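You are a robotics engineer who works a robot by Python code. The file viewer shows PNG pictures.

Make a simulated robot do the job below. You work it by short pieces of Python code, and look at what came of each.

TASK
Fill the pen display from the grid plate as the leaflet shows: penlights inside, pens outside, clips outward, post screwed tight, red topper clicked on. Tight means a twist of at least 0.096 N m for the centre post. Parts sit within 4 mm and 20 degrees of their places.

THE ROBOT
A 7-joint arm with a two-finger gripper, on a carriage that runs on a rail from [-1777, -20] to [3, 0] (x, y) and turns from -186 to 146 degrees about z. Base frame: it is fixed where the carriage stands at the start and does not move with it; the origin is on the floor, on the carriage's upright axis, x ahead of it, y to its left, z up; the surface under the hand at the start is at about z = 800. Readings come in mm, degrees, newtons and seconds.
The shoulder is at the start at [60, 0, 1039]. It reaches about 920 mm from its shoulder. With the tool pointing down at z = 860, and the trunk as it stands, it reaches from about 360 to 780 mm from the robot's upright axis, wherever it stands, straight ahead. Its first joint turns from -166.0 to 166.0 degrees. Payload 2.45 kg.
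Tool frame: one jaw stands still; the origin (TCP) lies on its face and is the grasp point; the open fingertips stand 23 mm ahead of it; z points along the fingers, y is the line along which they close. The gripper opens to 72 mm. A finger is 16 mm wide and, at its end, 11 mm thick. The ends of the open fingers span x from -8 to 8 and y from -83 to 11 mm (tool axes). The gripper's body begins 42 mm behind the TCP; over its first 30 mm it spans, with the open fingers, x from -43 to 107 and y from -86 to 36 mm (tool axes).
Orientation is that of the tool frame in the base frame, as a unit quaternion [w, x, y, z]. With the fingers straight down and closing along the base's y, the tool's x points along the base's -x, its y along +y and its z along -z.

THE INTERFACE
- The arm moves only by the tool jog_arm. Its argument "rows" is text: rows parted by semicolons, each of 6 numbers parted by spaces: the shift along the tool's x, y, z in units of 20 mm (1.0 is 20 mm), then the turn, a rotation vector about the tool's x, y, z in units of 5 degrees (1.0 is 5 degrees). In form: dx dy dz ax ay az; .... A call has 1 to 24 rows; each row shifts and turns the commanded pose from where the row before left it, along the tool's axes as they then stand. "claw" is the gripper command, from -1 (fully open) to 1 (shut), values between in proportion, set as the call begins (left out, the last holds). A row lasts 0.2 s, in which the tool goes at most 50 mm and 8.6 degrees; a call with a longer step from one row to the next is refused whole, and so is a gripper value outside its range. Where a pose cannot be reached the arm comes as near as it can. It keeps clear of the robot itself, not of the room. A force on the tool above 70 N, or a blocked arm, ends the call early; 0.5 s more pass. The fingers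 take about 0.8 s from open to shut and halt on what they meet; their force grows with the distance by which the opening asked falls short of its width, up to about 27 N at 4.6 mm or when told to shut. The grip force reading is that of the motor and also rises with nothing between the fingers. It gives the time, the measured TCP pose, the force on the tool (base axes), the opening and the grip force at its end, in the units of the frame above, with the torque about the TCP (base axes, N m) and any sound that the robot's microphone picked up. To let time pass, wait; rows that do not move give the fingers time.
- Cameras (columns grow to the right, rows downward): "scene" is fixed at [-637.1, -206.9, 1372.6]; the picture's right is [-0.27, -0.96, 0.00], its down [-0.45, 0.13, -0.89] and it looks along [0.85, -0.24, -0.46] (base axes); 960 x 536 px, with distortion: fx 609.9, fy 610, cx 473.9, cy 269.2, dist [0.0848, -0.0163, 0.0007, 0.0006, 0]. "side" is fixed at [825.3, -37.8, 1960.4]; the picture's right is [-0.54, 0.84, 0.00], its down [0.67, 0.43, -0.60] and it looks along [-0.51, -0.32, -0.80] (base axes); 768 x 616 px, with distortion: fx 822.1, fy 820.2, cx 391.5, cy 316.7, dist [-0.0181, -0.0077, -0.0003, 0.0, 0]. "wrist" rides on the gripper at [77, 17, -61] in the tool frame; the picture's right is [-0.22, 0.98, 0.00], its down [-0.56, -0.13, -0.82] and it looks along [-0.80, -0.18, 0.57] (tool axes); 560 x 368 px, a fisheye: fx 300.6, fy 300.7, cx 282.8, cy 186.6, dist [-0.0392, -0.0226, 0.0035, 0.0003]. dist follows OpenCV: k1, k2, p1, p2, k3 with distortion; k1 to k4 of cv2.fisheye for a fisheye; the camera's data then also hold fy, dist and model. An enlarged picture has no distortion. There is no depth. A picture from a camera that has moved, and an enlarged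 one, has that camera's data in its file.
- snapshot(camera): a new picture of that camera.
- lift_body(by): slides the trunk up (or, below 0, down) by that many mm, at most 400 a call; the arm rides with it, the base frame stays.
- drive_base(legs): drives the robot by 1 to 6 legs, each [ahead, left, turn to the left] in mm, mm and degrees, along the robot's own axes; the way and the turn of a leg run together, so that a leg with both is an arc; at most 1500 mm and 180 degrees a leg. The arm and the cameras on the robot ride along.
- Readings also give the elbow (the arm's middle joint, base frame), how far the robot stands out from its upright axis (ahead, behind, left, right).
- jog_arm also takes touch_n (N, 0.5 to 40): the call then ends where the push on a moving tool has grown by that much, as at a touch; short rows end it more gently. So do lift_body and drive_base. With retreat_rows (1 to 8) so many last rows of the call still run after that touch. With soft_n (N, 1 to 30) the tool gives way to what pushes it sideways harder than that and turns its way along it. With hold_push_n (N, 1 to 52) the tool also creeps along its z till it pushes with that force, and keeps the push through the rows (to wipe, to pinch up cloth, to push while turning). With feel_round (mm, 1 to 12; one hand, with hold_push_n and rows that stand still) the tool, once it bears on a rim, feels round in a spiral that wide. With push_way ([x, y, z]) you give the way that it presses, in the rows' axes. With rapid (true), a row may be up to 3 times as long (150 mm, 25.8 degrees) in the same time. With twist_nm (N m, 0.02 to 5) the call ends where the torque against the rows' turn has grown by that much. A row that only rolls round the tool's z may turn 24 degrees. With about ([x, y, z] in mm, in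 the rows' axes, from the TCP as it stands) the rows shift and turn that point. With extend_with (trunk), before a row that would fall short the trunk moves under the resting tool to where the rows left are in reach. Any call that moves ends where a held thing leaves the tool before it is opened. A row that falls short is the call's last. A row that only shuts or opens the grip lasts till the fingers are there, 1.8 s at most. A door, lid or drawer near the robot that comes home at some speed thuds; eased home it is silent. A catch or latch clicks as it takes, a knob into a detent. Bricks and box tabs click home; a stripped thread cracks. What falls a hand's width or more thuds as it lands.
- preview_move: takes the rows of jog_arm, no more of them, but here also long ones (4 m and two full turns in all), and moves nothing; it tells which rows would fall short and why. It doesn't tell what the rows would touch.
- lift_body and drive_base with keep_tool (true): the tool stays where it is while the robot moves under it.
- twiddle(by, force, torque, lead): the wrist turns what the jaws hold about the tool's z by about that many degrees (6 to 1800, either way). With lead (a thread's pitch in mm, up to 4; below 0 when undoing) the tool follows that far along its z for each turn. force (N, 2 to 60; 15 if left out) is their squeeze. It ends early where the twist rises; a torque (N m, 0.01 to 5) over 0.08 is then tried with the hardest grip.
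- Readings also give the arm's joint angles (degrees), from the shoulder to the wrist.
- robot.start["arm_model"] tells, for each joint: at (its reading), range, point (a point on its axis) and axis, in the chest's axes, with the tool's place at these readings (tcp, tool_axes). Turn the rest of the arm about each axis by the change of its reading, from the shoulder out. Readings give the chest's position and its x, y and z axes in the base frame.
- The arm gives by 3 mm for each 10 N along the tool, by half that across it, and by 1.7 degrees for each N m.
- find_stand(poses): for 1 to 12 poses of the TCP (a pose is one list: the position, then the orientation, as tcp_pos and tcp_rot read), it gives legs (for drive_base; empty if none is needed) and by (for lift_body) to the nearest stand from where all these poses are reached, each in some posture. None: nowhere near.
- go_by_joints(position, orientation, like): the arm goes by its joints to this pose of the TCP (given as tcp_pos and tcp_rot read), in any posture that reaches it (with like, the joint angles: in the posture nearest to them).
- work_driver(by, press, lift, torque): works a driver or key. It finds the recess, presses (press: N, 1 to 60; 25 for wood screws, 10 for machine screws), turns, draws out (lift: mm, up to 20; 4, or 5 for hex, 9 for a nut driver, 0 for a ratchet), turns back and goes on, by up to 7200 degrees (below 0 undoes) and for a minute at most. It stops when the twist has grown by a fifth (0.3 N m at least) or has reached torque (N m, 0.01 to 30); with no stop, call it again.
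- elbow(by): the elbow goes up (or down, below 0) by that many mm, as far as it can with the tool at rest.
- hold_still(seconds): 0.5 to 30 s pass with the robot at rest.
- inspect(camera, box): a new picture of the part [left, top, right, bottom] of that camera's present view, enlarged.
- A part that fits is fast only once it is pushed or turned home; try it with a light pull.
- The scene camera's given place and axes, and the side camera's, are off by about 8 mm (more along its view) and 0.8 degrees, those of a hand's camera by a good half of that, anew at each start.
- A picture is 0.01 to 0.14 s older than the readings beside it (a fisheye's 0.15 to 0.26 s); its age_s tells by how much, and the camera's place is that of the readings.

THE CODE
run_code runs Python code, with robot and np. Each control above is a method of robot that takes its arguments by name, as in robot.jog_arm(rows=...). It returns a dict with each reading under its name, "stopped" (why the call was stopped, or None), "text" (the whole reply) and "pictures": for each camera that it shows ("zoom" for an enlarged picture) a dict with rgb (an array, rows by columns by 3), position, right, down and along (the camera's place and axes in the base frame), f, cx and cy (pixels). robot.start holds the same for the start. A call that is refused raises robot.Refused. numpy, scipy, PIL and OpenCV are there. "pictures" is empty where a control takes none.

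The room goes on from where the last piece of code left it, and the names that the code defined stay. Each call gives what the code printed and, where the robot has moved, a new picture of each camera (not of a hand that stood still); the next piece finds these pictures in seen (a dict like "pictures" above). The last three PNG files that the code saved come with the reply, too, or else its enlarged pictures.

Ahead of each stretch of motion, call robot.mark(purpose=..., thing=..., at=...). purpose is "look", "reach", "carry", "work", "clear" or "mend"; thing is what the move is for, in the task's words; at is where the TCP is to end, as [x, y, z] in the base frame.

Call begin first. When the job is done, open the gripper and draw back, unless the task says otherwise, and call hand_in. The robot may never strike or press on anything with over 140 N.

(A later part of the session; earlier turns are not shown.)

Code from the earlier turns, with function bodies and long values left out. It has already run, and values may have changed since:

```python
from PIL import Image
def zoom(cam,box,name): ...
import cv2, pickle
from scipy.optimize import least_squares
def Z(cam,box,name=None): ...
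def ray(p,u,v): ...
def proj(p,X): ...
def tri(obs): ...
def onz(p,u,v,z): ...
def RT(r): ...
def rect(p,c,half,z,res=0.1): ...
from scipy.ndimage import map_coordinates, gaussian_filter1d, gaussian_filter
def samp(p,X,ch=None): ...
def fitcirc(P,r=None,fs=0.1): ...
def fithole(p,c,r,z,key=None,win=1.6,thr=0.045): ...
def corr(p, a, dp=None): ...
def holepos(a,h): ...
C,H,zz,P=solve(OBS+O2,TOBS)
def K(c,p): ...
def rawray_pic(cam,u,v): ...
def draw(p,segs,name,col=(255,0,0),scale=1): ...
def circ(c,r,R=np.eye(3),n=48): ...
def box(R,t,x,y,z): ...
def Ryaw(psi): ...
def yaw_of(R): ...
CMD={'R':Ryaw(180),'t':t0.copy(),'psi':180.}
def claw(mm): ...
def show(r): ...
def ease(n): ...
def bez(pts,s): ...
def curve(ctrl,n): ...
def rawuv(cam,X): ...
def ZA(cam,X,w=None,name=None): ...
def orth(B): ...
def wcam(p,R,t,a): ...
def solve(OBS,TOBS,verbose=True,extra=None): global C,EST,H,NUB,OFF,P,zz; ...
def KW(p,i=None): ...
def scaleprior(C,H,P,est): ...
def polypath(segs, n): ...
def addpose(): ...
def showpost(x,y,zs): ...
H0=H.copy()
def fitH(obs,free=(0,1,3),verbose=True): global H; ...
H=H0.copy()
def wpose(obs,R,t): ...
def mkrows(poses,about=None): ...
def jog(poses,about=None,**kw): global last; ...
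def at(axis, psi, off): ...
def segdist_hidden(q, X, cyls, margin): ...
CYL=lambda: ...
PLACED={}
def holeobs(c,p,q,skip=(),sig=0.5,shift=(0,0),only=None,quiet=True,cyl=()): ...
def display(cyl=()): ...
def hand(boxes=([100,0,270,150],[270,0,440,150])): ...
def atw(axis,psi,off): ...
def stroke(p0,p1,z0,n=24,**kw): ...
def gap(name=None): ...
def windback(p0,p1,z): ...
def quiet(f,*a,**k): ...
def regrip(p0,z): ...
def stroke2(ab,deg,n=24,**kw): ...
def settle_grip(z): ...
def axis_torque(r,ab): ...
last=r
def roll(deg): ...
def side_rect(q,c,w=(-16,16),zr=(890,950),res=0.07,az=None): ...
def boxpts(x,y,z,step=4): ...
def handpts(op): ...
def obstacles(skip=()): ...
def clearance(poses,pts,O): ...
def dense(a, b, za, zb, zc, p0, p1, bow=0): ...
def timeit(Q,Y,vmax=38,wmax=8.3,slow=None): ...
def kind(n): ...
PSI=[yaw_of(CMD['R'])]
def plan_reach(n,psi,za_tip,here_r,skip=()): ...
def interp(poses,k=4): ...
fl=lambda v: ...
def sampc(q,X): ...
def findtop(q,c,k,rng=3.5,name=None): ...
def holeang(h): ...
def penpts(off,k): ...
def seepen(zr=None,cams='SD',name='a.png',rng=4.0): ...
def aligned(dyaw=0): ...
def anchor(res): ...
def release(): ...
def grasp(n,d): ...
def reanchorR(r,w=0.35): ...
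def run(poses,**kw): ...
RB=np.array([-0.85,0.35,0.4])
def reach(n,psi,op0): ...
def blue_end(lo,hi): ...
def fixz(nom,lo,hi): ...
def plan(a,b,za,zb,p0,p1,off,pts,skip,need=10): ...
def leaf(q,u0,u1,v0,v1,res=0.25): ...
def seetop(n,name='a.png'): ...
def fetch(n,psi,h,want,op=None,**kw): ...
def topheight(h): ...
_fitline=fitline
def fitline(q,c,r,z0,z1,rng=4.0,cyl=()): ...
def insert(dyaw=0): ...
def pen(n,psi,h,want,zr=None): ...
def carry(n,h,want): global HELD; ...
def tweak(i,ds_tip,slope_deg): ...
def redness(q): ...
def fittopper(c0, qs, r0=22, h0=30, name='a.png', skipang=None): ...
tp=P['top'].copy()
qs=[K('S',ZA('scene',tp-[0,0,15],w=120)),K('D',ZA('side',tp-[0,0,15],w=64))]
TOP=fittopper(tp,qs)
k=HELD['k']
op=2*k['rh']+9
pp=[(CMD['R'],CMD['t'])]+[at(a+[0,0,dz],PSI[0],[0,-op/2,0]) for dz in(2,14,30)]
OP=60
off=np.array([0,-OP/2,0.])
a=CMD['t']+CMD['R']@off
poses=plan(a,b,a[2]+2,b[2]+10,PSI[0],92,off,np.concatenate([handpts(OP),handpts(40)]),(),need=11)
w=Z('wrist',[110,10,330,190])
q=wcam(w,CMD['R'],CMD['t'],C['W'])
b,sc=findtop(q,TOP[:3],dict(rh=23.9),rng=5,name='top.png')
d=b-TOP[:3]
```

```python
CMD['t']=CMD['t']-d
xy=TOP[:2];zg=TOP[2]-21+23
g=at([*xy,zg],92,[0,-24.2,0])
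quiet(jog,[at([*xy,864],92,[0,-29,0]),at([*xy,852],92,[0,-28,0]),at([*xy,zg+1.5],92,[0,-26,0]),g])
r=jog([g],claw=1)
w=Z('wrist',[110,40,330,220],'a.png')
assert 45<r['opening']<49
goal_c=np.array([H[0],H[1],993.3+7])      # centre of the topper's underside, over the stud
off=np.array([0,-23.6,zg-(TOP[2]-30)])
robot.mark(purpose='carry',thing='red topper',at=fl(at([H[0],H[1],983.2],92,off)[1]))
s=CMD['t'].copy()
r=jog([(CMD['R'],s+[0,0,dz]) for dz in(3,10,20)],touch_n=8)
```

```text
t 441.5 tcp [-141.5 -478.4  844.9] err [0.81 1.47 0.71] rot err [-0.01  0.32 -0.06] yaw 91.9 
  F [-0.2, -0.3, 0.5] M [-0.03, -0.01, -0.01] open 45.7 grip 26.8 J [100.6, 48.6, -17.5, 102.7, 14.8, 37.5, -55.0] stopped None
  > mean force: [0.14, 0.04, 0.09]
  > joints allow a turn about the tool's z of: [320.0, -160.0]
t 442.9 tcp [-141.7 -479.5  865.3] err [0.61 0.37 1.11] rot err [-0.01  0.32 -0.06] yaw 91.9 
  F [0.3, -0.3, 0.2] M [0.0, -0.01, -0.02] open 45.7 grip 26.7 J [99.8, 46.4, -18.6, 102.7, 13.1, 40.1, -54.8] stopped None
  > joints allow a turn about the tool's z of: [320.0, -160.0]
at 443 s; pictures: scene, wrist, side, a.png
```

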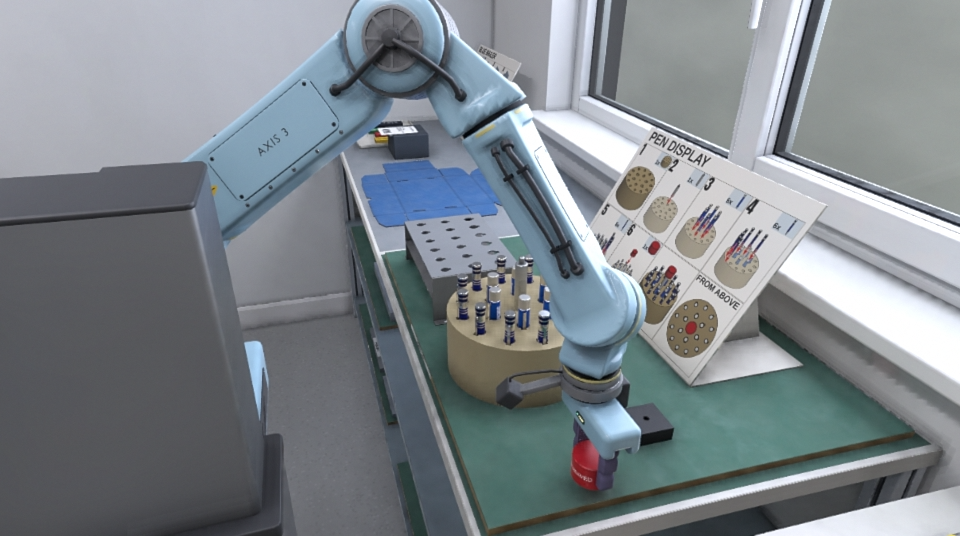

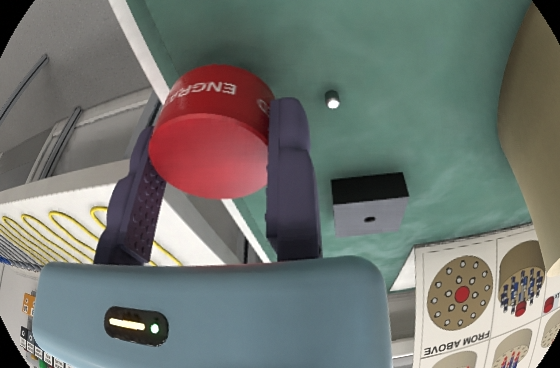

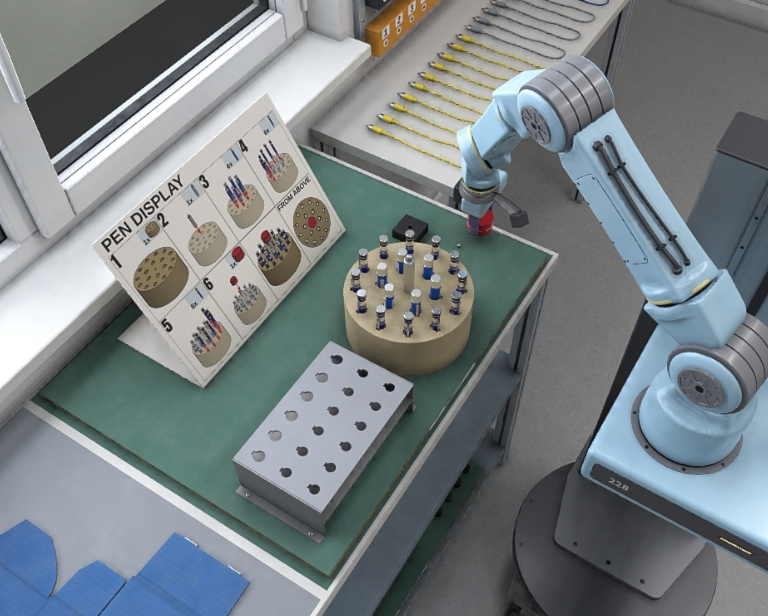

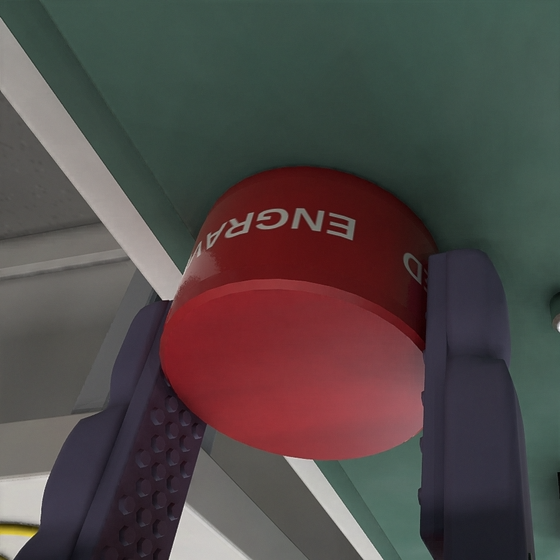

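```python
E=[];sv=[]
for c in 'SD':
    q=K(c,ZA('scene' if c=='S' else 'side',[H[0],H[1],975],w=100 if c=='S' else 72))
    f=_fitline(q,np.array([H[0],H[1],908]),9,962,980,2);print(c,'post',f['s'],np.degrees(f['k']),f['r'],f['qual']);E.append(f['e']);sv.append(f['s'])
    draw(q,[circ([H[0],H[1],993.2],3),circ([H[0],H[1],982.6],9)],'b.png' if c=='S' else 'c.png')
print('post off by',np.linalg.solve(E,sv))
off=np.array([0,-22.9,zg-(TOP[2]-30)])
pts=np.concatenate([handpts(46),circ(off,24,n=24),circ(off,12,n=12),[off],circ(off-[0,0,15],24,n=24)])
a=CMD['t']+CMD['R']@off
poses=plan(a,goal_c,a[2]+2,goal_c[2]+8,92,92,off,pts,(),need=11)
print(robot.preview_move(rows=mkrows(poses))['text'],clearance(interp(poses),pts,obstacles()))
r=run(poses+[poses[-1]])
c0=goal_c+[0,0,30]
qs=[K('S',ZA('scene',c0-[0,0,22],w=120)),K('D',ZA('side',c0-[0,0,22],w=72))]
X=fittopper(c0,qs,r0=24.1,h0=29.8);print('topper - post',X[:3]-c0)
```

```text
S post 0.06000000000000211 0.29793805346803076 9.000604660857181 (np.float64(0.36358877502590903), np.float64(0.23694014651725212))
D post -0.07999999999999802 -0.5500394833255882 9.000488435374733 (np.float64(0.1984694682531476), np.float64(0.4312980790076948))
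post off by [ 0.03 -0.08]
plan up 0 down 0 zc 1008 bow 0 clear 15.8 14.1 rows 13
every row is in reach 7.0
t 446.1 tcp [ 115.6 -477.9 1032. ] err [ 1.22  2.07 -0.3 ] rot err [ 0.33 -0.16 -0.06] yaw 91.9 
  F [0.9, -0.3, 0.0] M [0.0, -0.02, -0.02] open 45.7 grip 26.5 J [65.1, 27.2, -24.8, 104.0, -2.1, 61.0, -24.7] stopped None
  > mean force: [-0.12, -0.22, -0.33]
  > joints allow a turn about the tool's z of: [300.0, -190.0]
topper [  93.76 -480.63 1029.59   24.09   29.99] n 98 med 0.07
topper - post [ 2.27  0.14 -0.71]
at 446 s; pictures: scene, wrist, side, b.png, c.png, a.png
```

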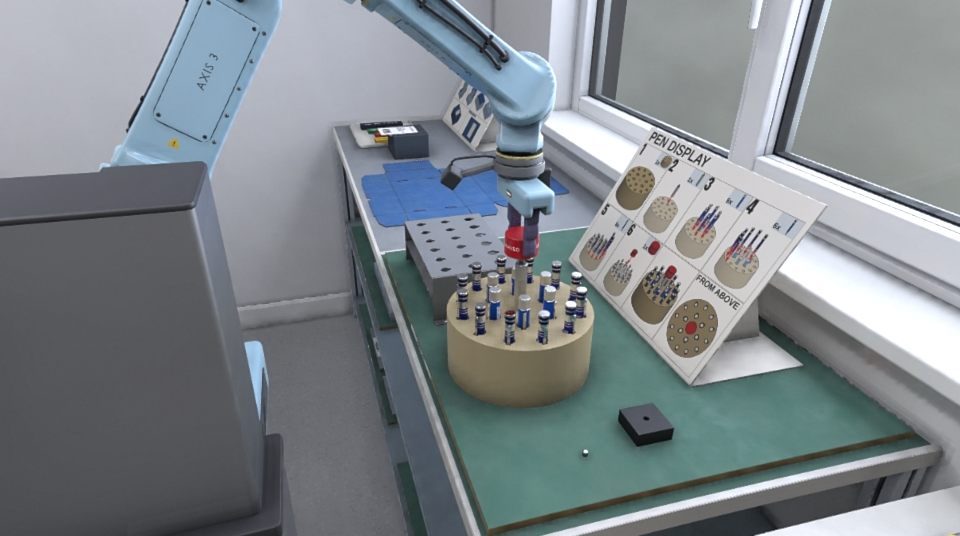

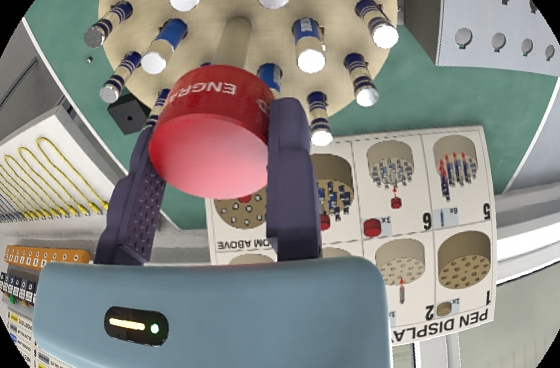

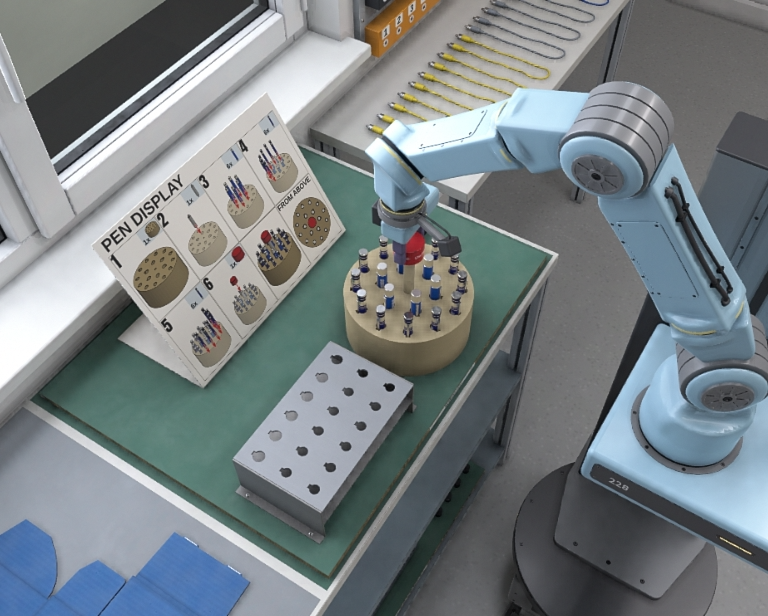

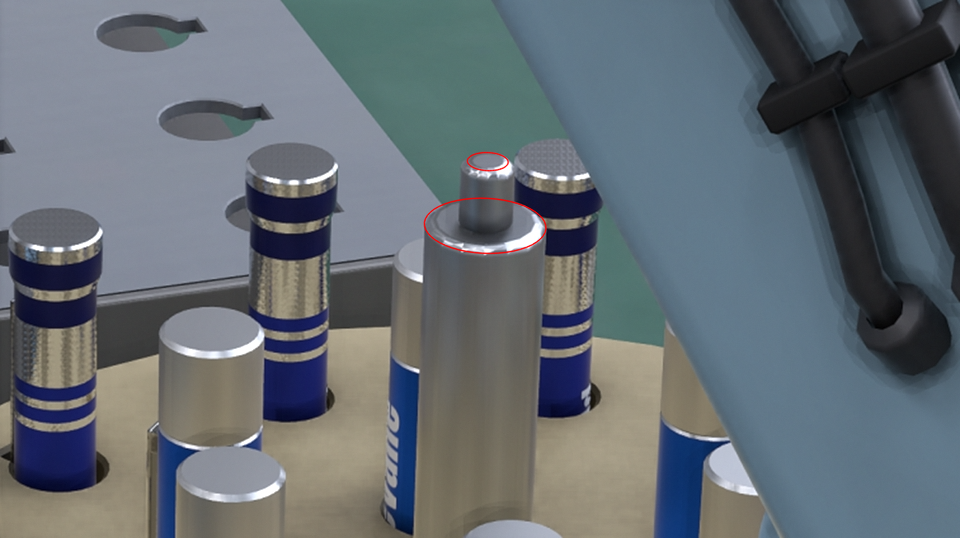

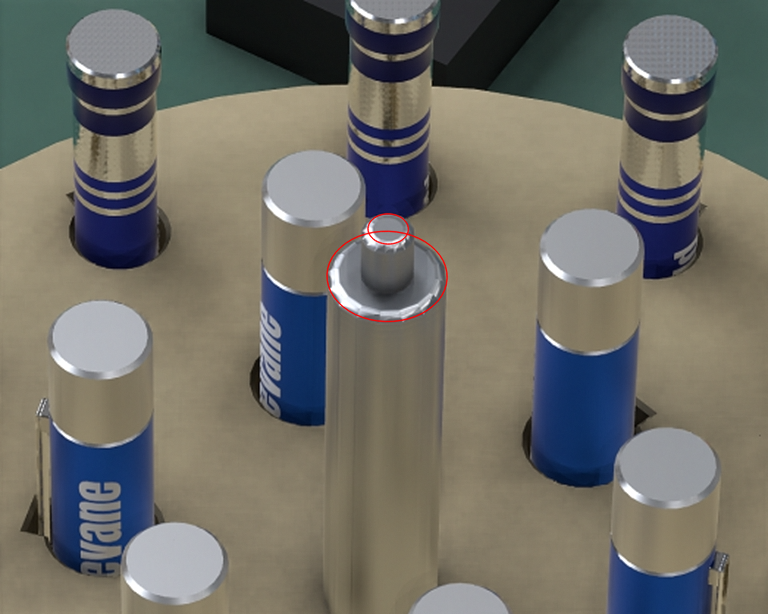

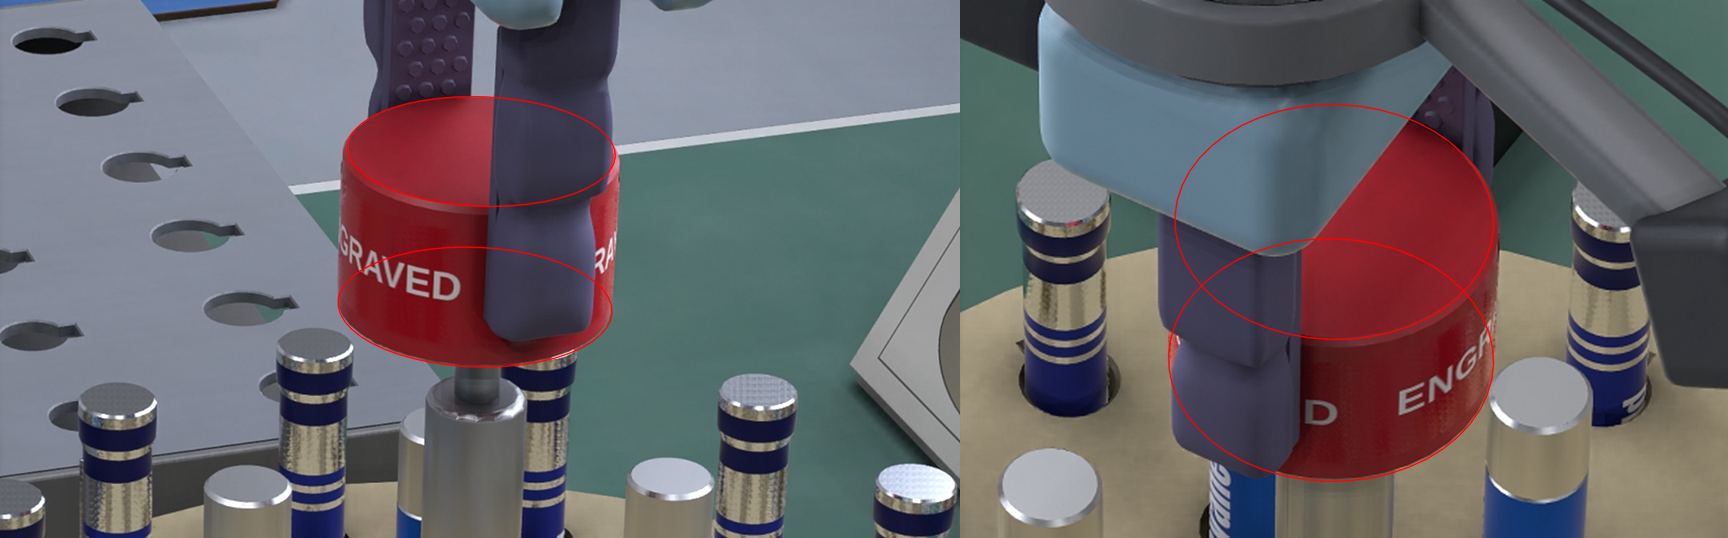

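```python
s=CMD['t']-[X[0]-H[0],X[1]-H[1],0];zu=X[2]-30
z_read0=RT(last)[1][2]
robot.mark(purpose='work',thing='red topper',at=fl(s+[0,0,983.2-zu]))
zs=[997.5,995,993,991,989,987.5,986,984.5,983.2]
r=jog([(CMD['R'],s+[0,0,z-zu]) for z in zs],touch_n=4)
c0=np.array([H[0],H[1],zu+RT(r)[1][2]-z_read0+30])
qs=[K('S',ZA('scene',c0-[0,0,22],w=120)),K('D',ZA('side',c0-[0,0,22],w=72))]
X2=fittopper(c0,qs,r0=24.1,h0=29.9);print('off',X2[:2]-H[:2],'underside',X2[2]-30)
```

```text
t 448.7 tcp [ 112.6 -479.7 1016.7] err [0.49 0.4  0.79] rot err [ 0.16 -0.16 -0.06] yaw 91.9 
  F [1.0, -0.5, 0.9] M [-0.03, -0.02, -0.02] open 45.7 grip 26.5 J [65.7, 28.4, -24.4, 105.1, -0.5, 58.4, -25.0] stopped stopped in row 9: the force on the tool changed by as much as was asked; the commanded pose now lies on the row's line, as far along as the tool got
  > joints allow a turn about the tool's z of: [300.0, -190.0]
  > stopped in row 9: the force on the tool changed by as much as was asked; the commanded pose now lies on the row's line, as far along as the tool got
topper [  90.82 -481.02 1014.62   24.09   30.05] n 97 med 0.11
off [-0.68 -0.26] underside 984.6160423235187
at 449 s; pictures: scene, wrist, side, a.png
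```

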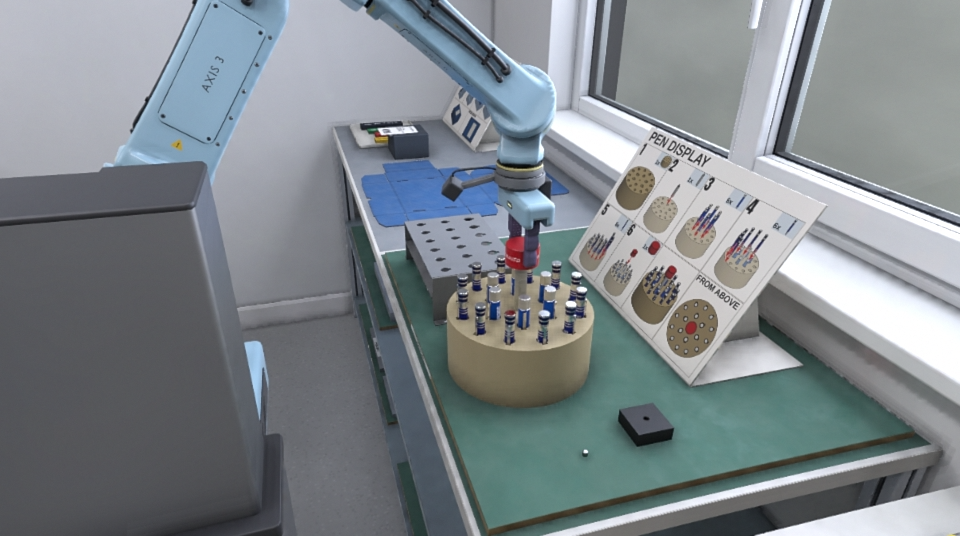

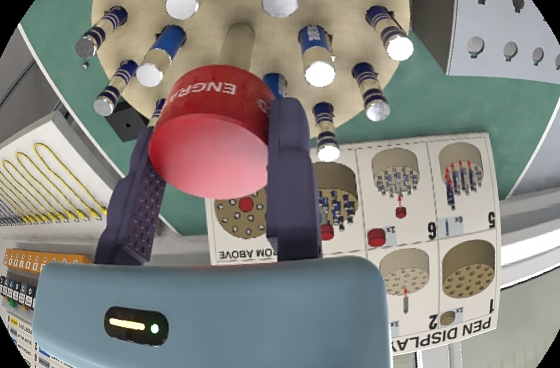

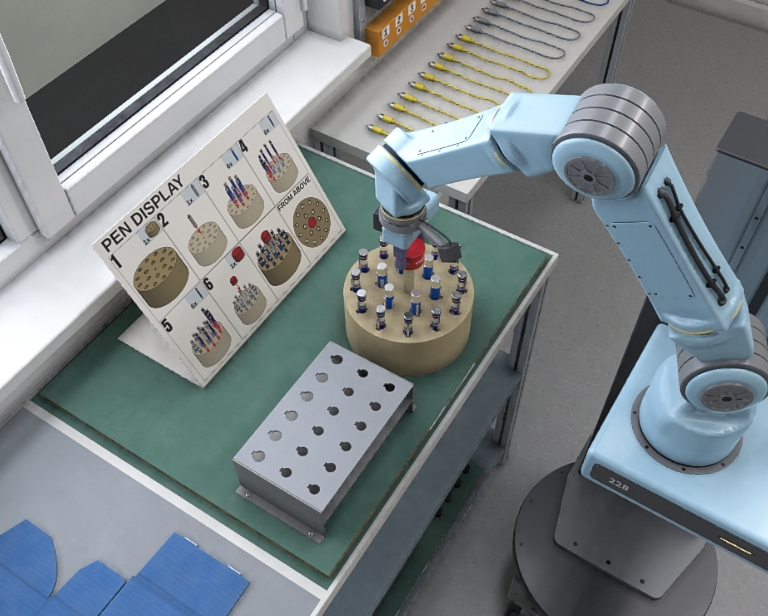

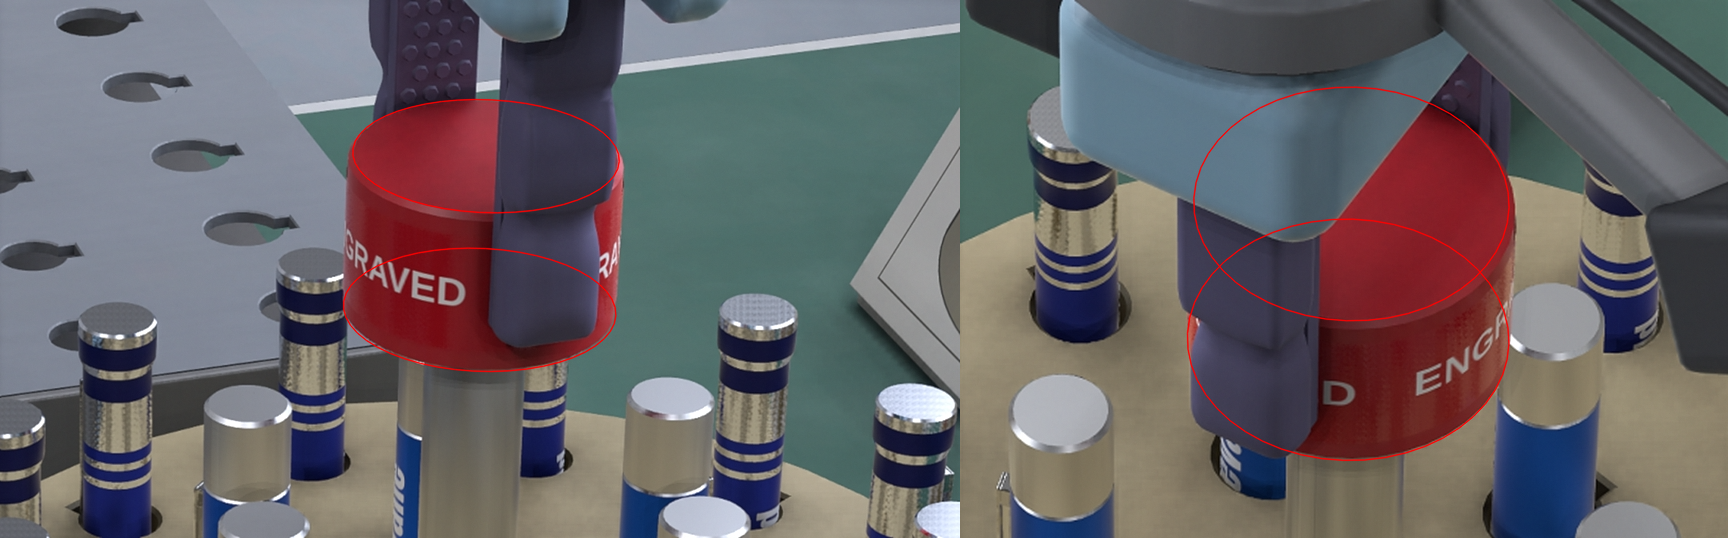

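```python
CMD['t']=s+[0,0,984.6-zu];s2=CMD['t']+[0.4,0.2,0]
r=jog([(CMD['R'],s2-[0,0,dz]) for dz in np.arange(0.8,8.1,0.8)],touch_n=22)
print(r['text'])
qs=[K('S',ZA('scene',c0-[0,0,22],w=120)),K('D',ZA('side',c0-[0,0,22],w=72))]
X2=fittopper(c0,qs,r0=24.1,h0=29.9);print('off',X2[:2]-H[:2],'underside',X2[2]-30)
```

```text
t 450.9 tcp [ 113.8 -478.7 1016.1] err [1.29 1.2  6.79] rot err [-0.01  0.32 -0.06] yaw 91.9 
  F [1.6, 1.1, 16.6] M [0.08, 0.14, 0.02] open 45.7 grip 26.3 J [65.3, 28.6, -24.7, 105.2, -0.6, 57.9, -24.4] stopped None
  > joints allow a turn about the tool's z of: [300.0, -190.0]
  > heard: snap
time_s: 450.9
tcp_pos: [113.8, -478.7, 1016.1]
tcp_rot: [-0.002, 0.695, 0.719, -0.002]
force: [1.6, 1.1, 16.6]
moment: [0.08, 0.14, 0.02]
opening: 45.7
grip_force: 26.3
joint angles: [65.3, 28.6, -24.7, 105.2, -0.6, 57.9, -24.4]
elbow: [135.8, -208.9, 1380.0]
joints allow a turn about the tool's z of: [300.0, -190.0]
trunk travel left (down, up): [-522.0, 68.0]
robot x, y, heading: [-0.3, -1.4, 0.1]
stands out: [218.0, 1989.0, 218.0, 537.0]
chest position: [-0.1, 1.4, 1039.2]
chest axes: [[1.0, 0.0, 0.0], [0.0, 1.0, -0.0007], [0.0, 0.0007, 1.0]]
heard: snap
topper [  91.44 -480.96 1013.25   24.1    29.78] n 98 med 0.10
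off [-0.05 -0.2 ] underside 983.2504838191808
at 451 s; pictures: scene, wrist, side, a.png
```

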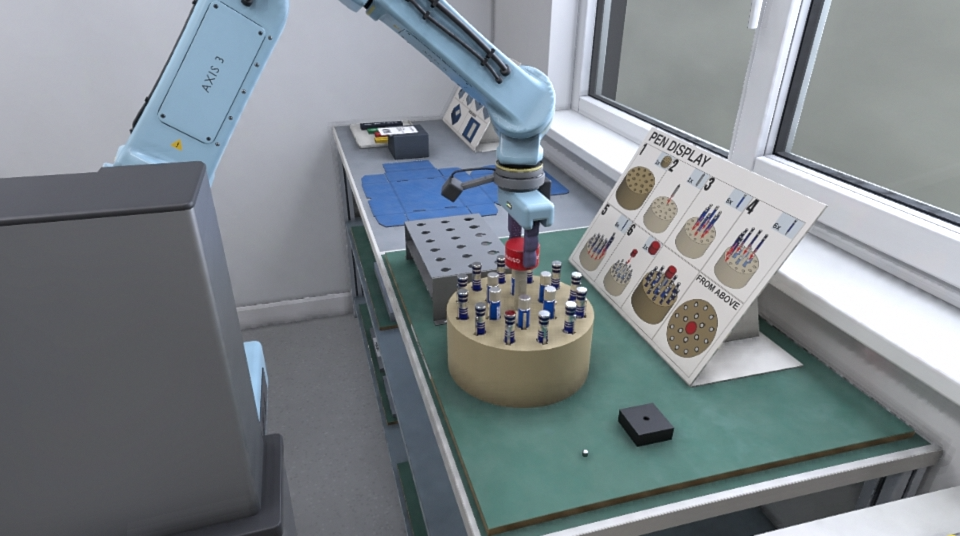

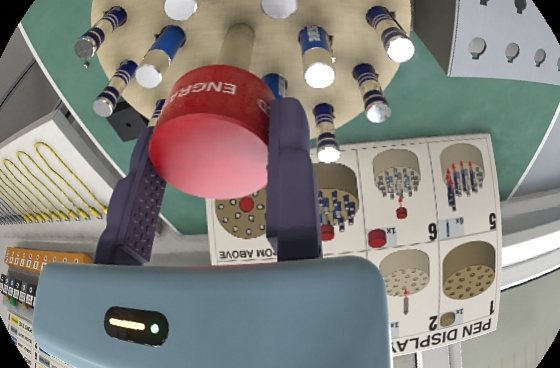

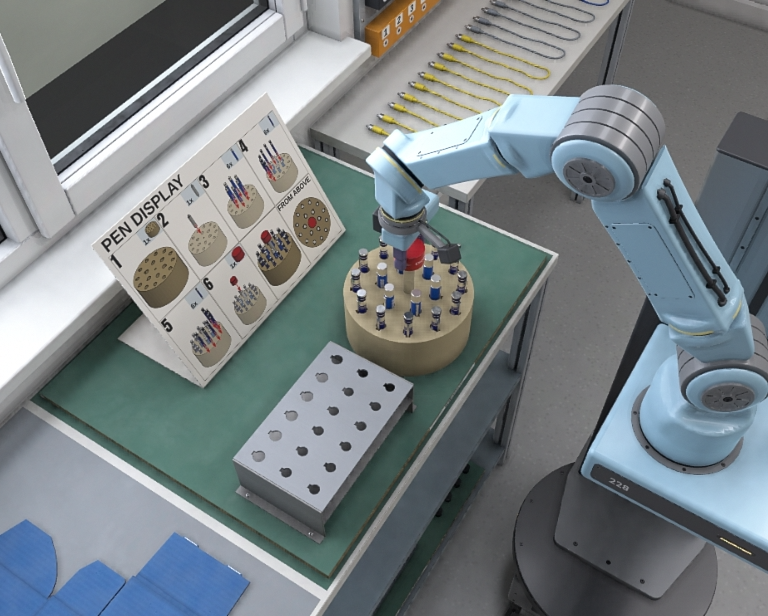

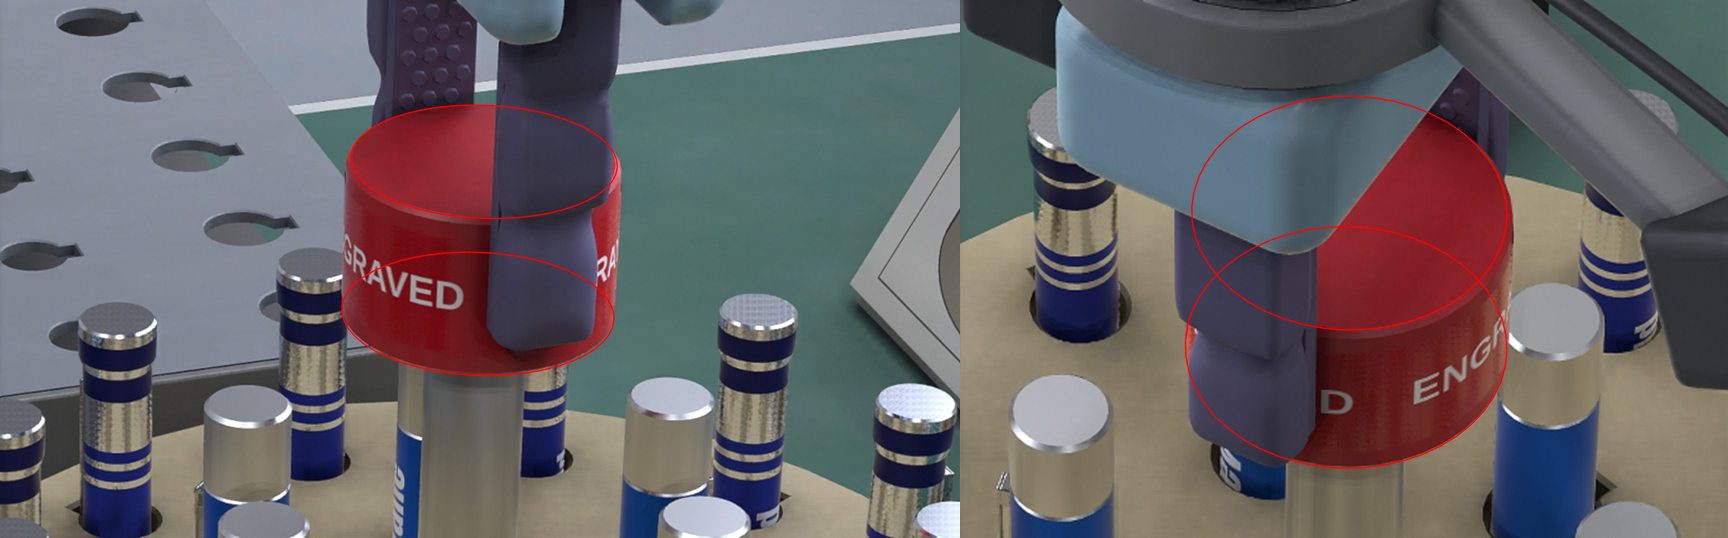

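```python
p=lambda dz:(CMD['R'],s2+[0,0,dz])
r=jog([p(-5.5),p(-3.2),p(-1.8),p(-1.8),p(-1.8),p(-1.8)])
fz=r['mean force'][2];dz=-1.8+np.clip((fz+3)/2.8,0,2.0);print(fz,dz)
if fz>-2.3: r=jog([p(dz)]*4)
qs=[K('S',ZA('scene',c0-[0,0,22],w=120)),K('D',ZA('side',c0-[0,0,22],w=72))]
X2=fittopper(c0,qs,r0=24.1,h0=29.9);print('off',X2[:2]-H[:2],'underside',X2[2]-30)
```

```text
t 452.1 tcp [ 113.7 -478.8 1016.2] err [1.19 1.1  0.69] rot err [ 0.08  0.24 -0.06] yaw 91.9 
  F [1.0, 0.4, 2.5] M [0.01, 0.01, -0.03] open 45.7 grip 26.5 J [65.4, 28.5, -24.6, 105.3, -0.6, 57.9, -24.5] stopped None
  > mean force: [1.01, 0.27, 2.76]
  > joints allow a turn about the tool's z of: [300.0, -190.0]
2.76 0.19999999999999996
t 453.0 tcp [ 113.6 -478.8 1016.2] err [ 1.09  1.1  -1.31] rot err [ 0.16  0.16 -0.06] yaw 91.9 
  F [3.2, 2.0, -3.0] M [-0.09, 0.01, 0.01] open 45.7 grip 25.9 J [65.5, 28.5, -24.6, 105.2, -0.5, 58.0, -24.6] stopped None
  > mean force: [2.68, 1.67, -2.02]
  > joints allow a turn about the tool's z of: [300.0, -190.0]
topper [  91.31 -480.92 1013.31   24.1    29.82] n 98 med 0.09
off [-0.18 -0.16] underside 983.311207082829
at 453 s; pictures: scene, wrist, side, a.png
```

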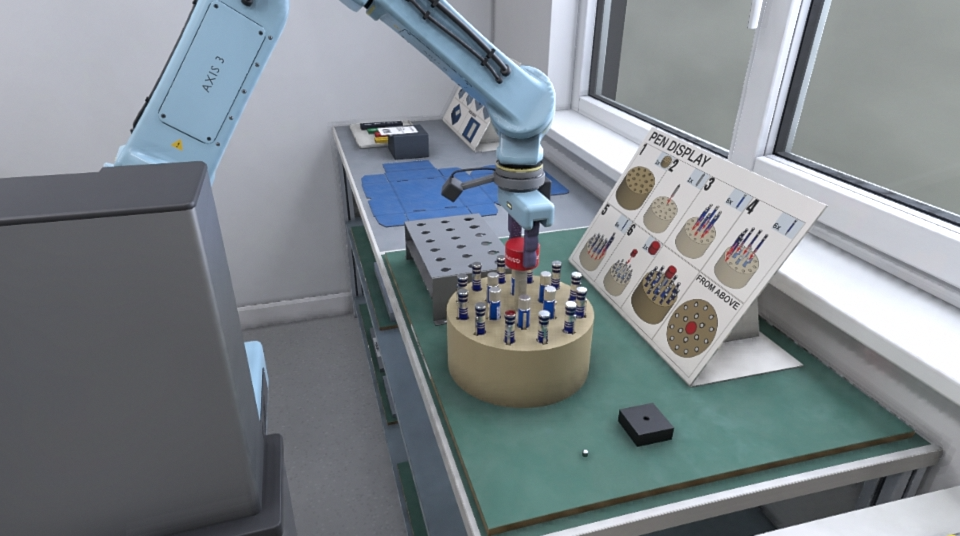

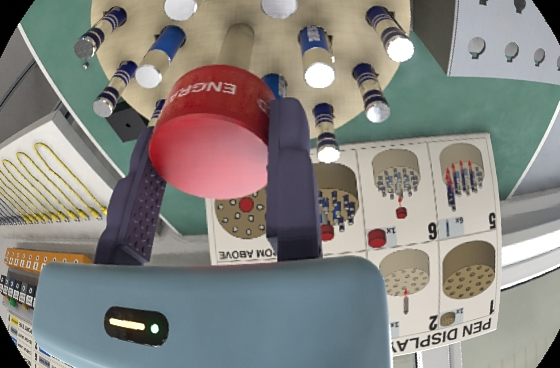

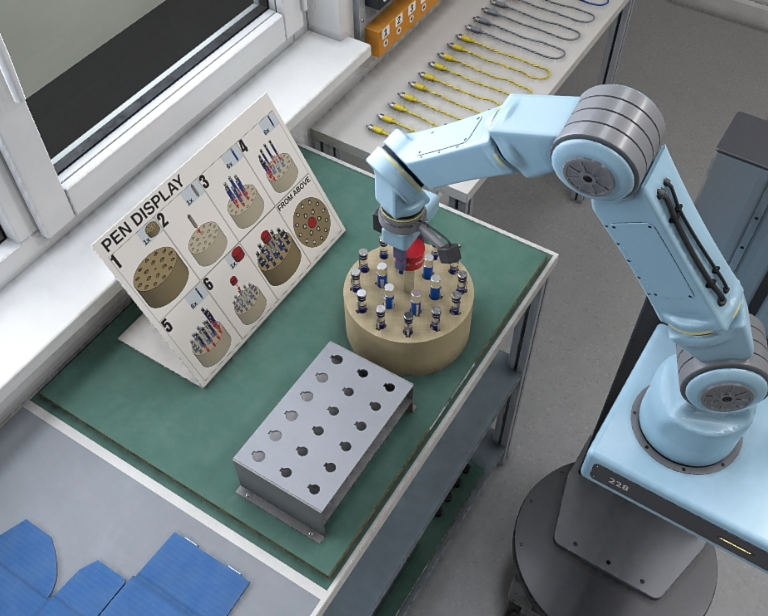

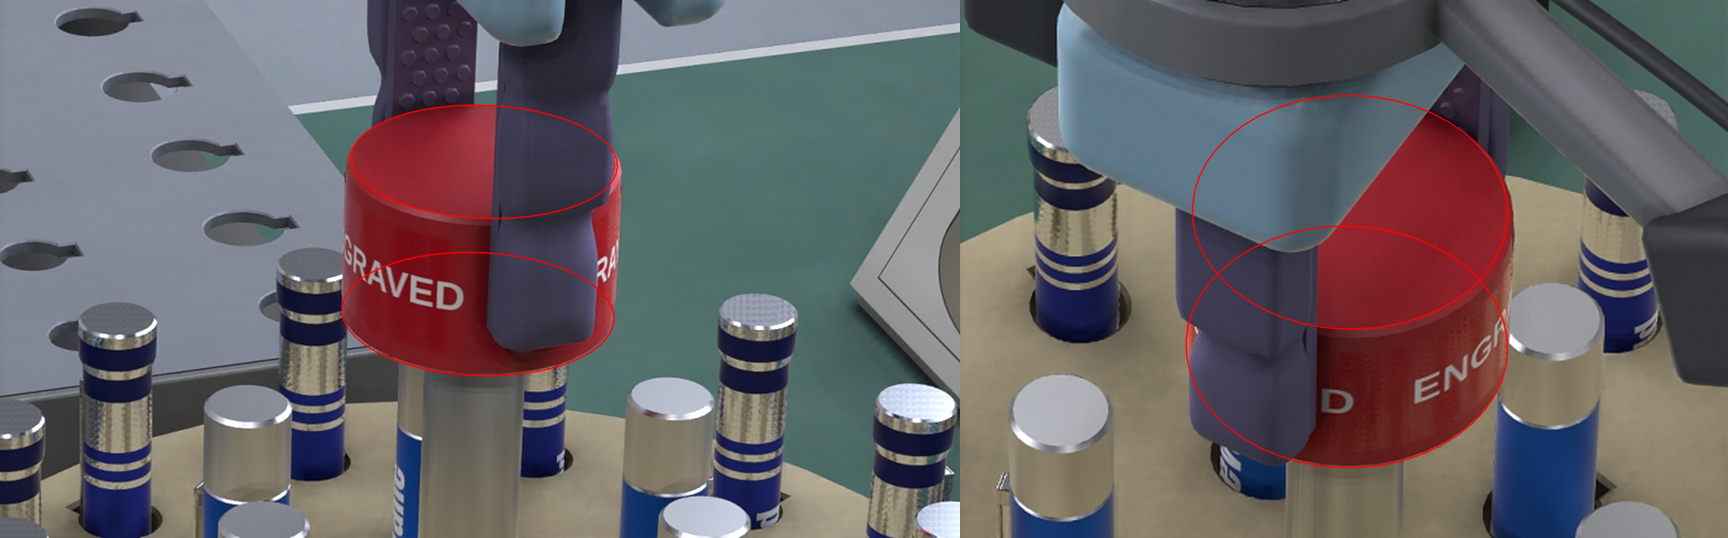

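```python
s=CMD['t'].copy();Rc=CMD['R'].copy();y=Rc[:,1]
end=np.array([125.,-410.,1160.])
robot.mark(purpose='clear',thing='red topper',at=fl(end))
pts=[s,s+5*y+[0,0,1]]+polypath([[s+5*y+[0,0,1],s+5*y+[0,0,40]],[s+5*y+[0,0,40],s+5*y+[0,0,110],end]],8)
r=run([(Rc,p_) for p_ in pts],claw=-1)
qs=[K('S',ZA('scene',c0-[0,0,22],w=120)),K('D',ZA('side',c0-[0,0,22],w=72))]
X2=fittopper(c0,qs,r0=24.1,h0=29.9,name='t.png');print('topper off',X2[:2]-H[:2],'underside',X2[2]-30)
a1=ZA('scene',[H[0],H[1],945],w=200,name='a.png');a2=ZA('side',[H[0],H[1],935],w=150,name='b.png')
w=Z('wrist',[130,0,400,130],'c.png')
```

```text
t 456.0 tcp [ 125.5 -408.5 1160.9] err [0.5 1.5 0.9] rot err [ 0.16  0.16 -0.06] yaw 91.9 
  F [0.4, 1.4, -0.3] M [0.01, 0.01, 0.02] open 71.5 grip 0.1 J [57.1, 10.0, -27.5, 104.1, -17.7, 79.5, -20.6] stopped None
  > mean force: [0.02, 0.14, 0.5]
  > joints allow a turn about the tool's z of: [310.0, -150.0]
topper [  91.44 -480.84 1013.24   24.11   29.77] n 142 med 0.09
topper off [-0.05 -0.07] underside 983.2439631824275
at 456 s; pictures: scene, wrist, side, a.png, b.png, c.png
```

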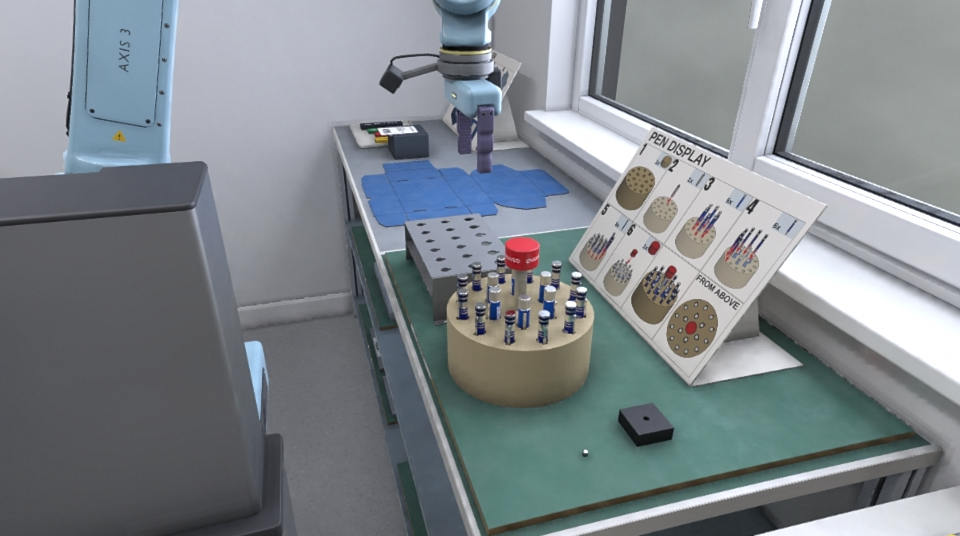

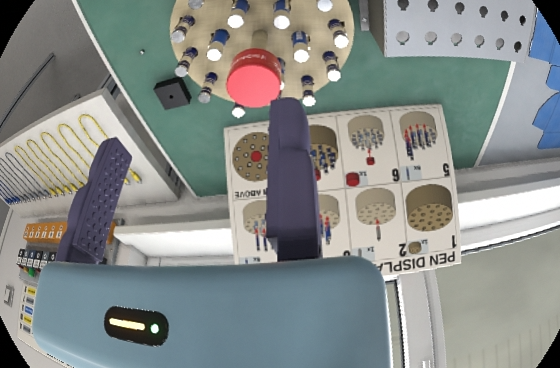

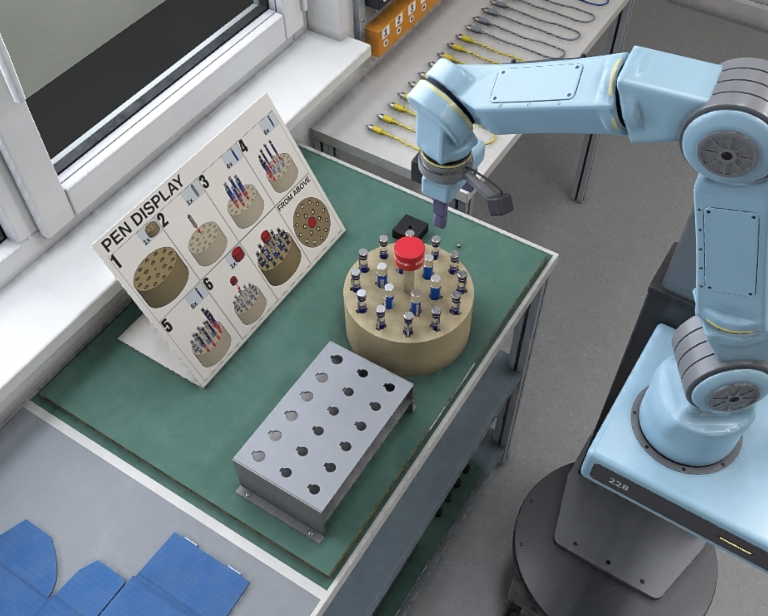

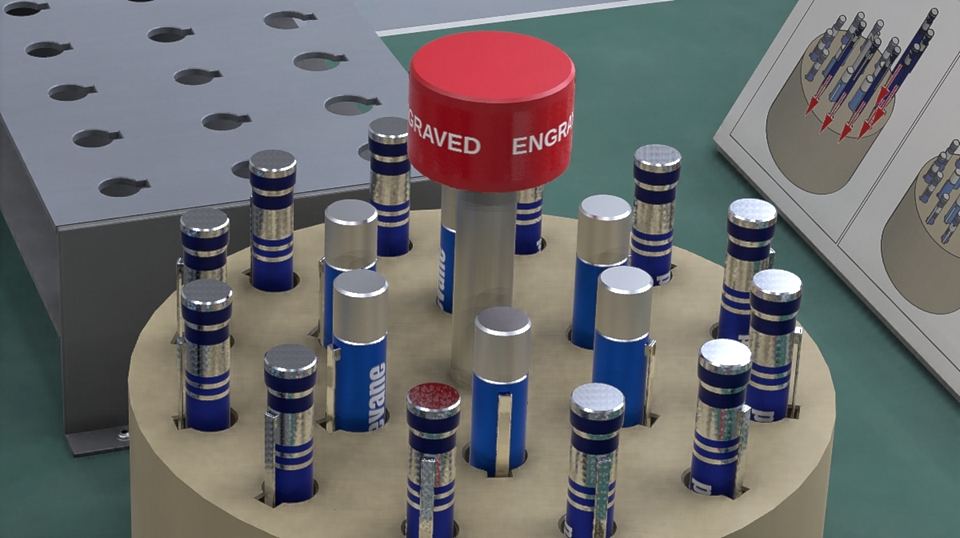

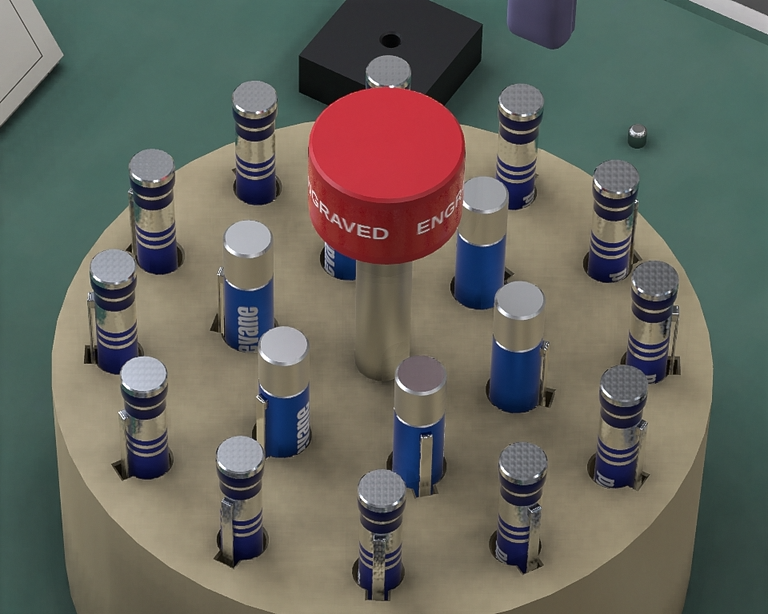

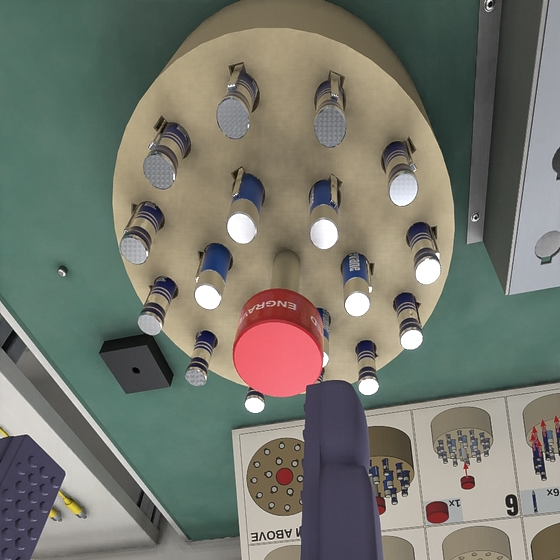

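```python
ims=[]
for c,p in(('S',a1),('D',a2)):
    q=K(c,p)
    ims.append(draw(q,[circ(holepos(H,h)+[0,0,45.9 if h[0]=='i' else 43.9],7.2 if h[0]=='i' else 6.8) for h in PLACED],None,col=(0,255,0)))
for h in sorted(PLACED):
    k=dict(rh=8.0 if h[0]=='i' else 7.5);c=holepos(H,h)+[0,0,45.9 if h[0]=='i' else 43.9];out=[]
    for cm in 'SD':
        q=K(cm,ZA('scene' if cm=='S' else 'side',c,w=80 if cm=='S' else 64))
        b,sc=findtop(q,c,k,rng=2.5);out.append('%s off %.1f (%.2f)'%(cm,np.linalg.norm(b-c),sc))
    print(h,*out)
print('display moved',H[:2]-H0[:2],np.linalg.norm(H[:2]-H0[:2]),H[3]-H0[3])
Image.fromarray(ims[0]).save('a.png');Image.fromarray(ims[1]).save('b.png')
```

```text
i0 S off 0.6 (0.71) D off 0.7 (0.38)
i1 S off 0.4 (0.57) D off 0.5 (0.49)
i2 S off 0.7 (0.37) D off 0.7 (0.58)
i3 S off 0.2 (0.71) D off 2.5 (0.12)
i4 S off 0.4 (0.57) D off 0.2 (0.47)
i5 S off 3.1 (0.18) D off 0.8 (0.50)
o0 S off 0.7 (0.48) D off 0.4 (0.60)
o1 S off 0.9 (0.56) D off 0.8 (0.51)
o10 S off 0.8 (0.57) D off 0.6 (0.56)
o11 S off 2.7 (0.34) D off 0.5 (0.59)
o2 S off 0.9 (0.49) D off 1.1 (0.42)
o3 S off 0.9 (0.55) D off 1.0 (0.56)
o4 S off 0.3 (0.46) D off 0.4 (0.53)
o5 S off 0.1 (0.56) D off 0.4 (0.51)
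o6 S off 1.7 (0.70) D off 2.1 (0.53)
o7 S off 1.7 (0.69) D off 2.0 (0.66)
o8 S off 0.9 (0.65) D off 1.0 (0.55)
o9 S off 2.2 (0.66) D off 1.9 (0.57)
display moved [17.95 -6.24] 19.003553534435856 0.4738412098091537
at 456 s; pictures: a.png, b.png
```

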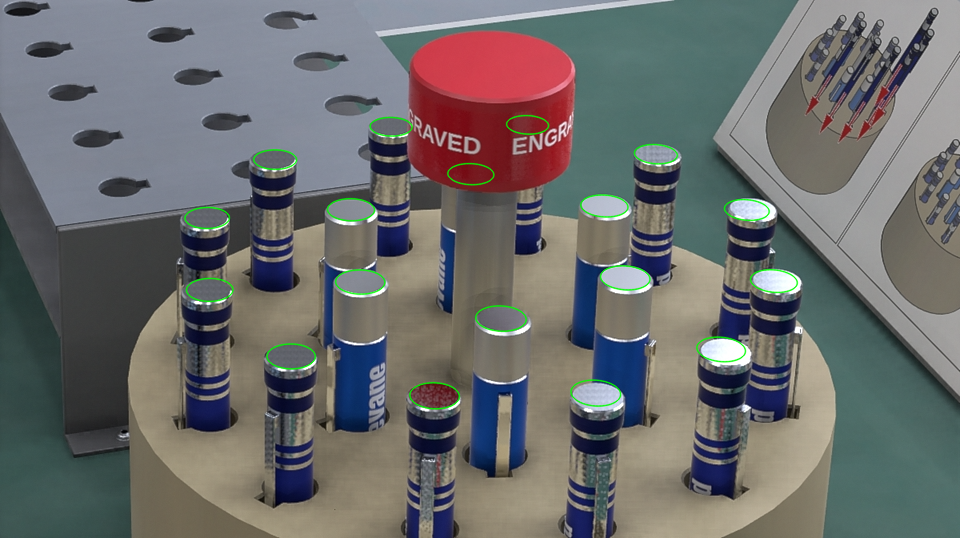

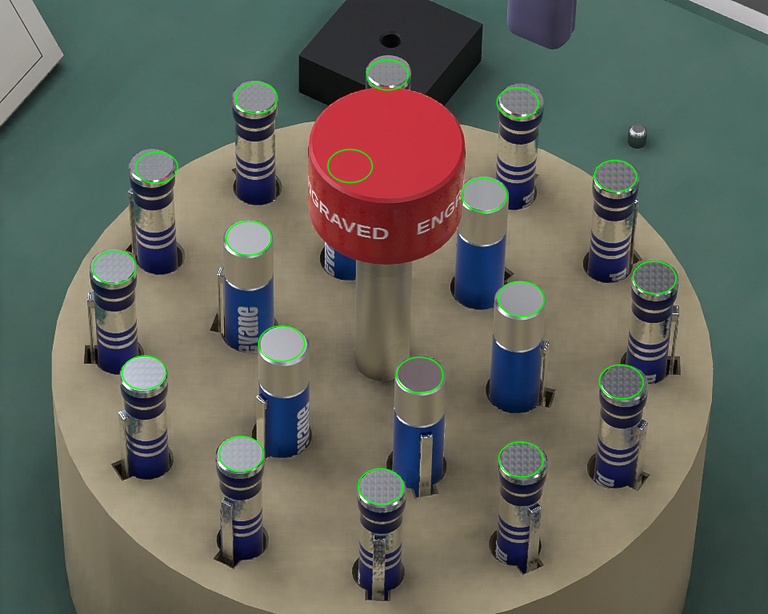

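Request:
hand_in()

```text
Handed in.
```

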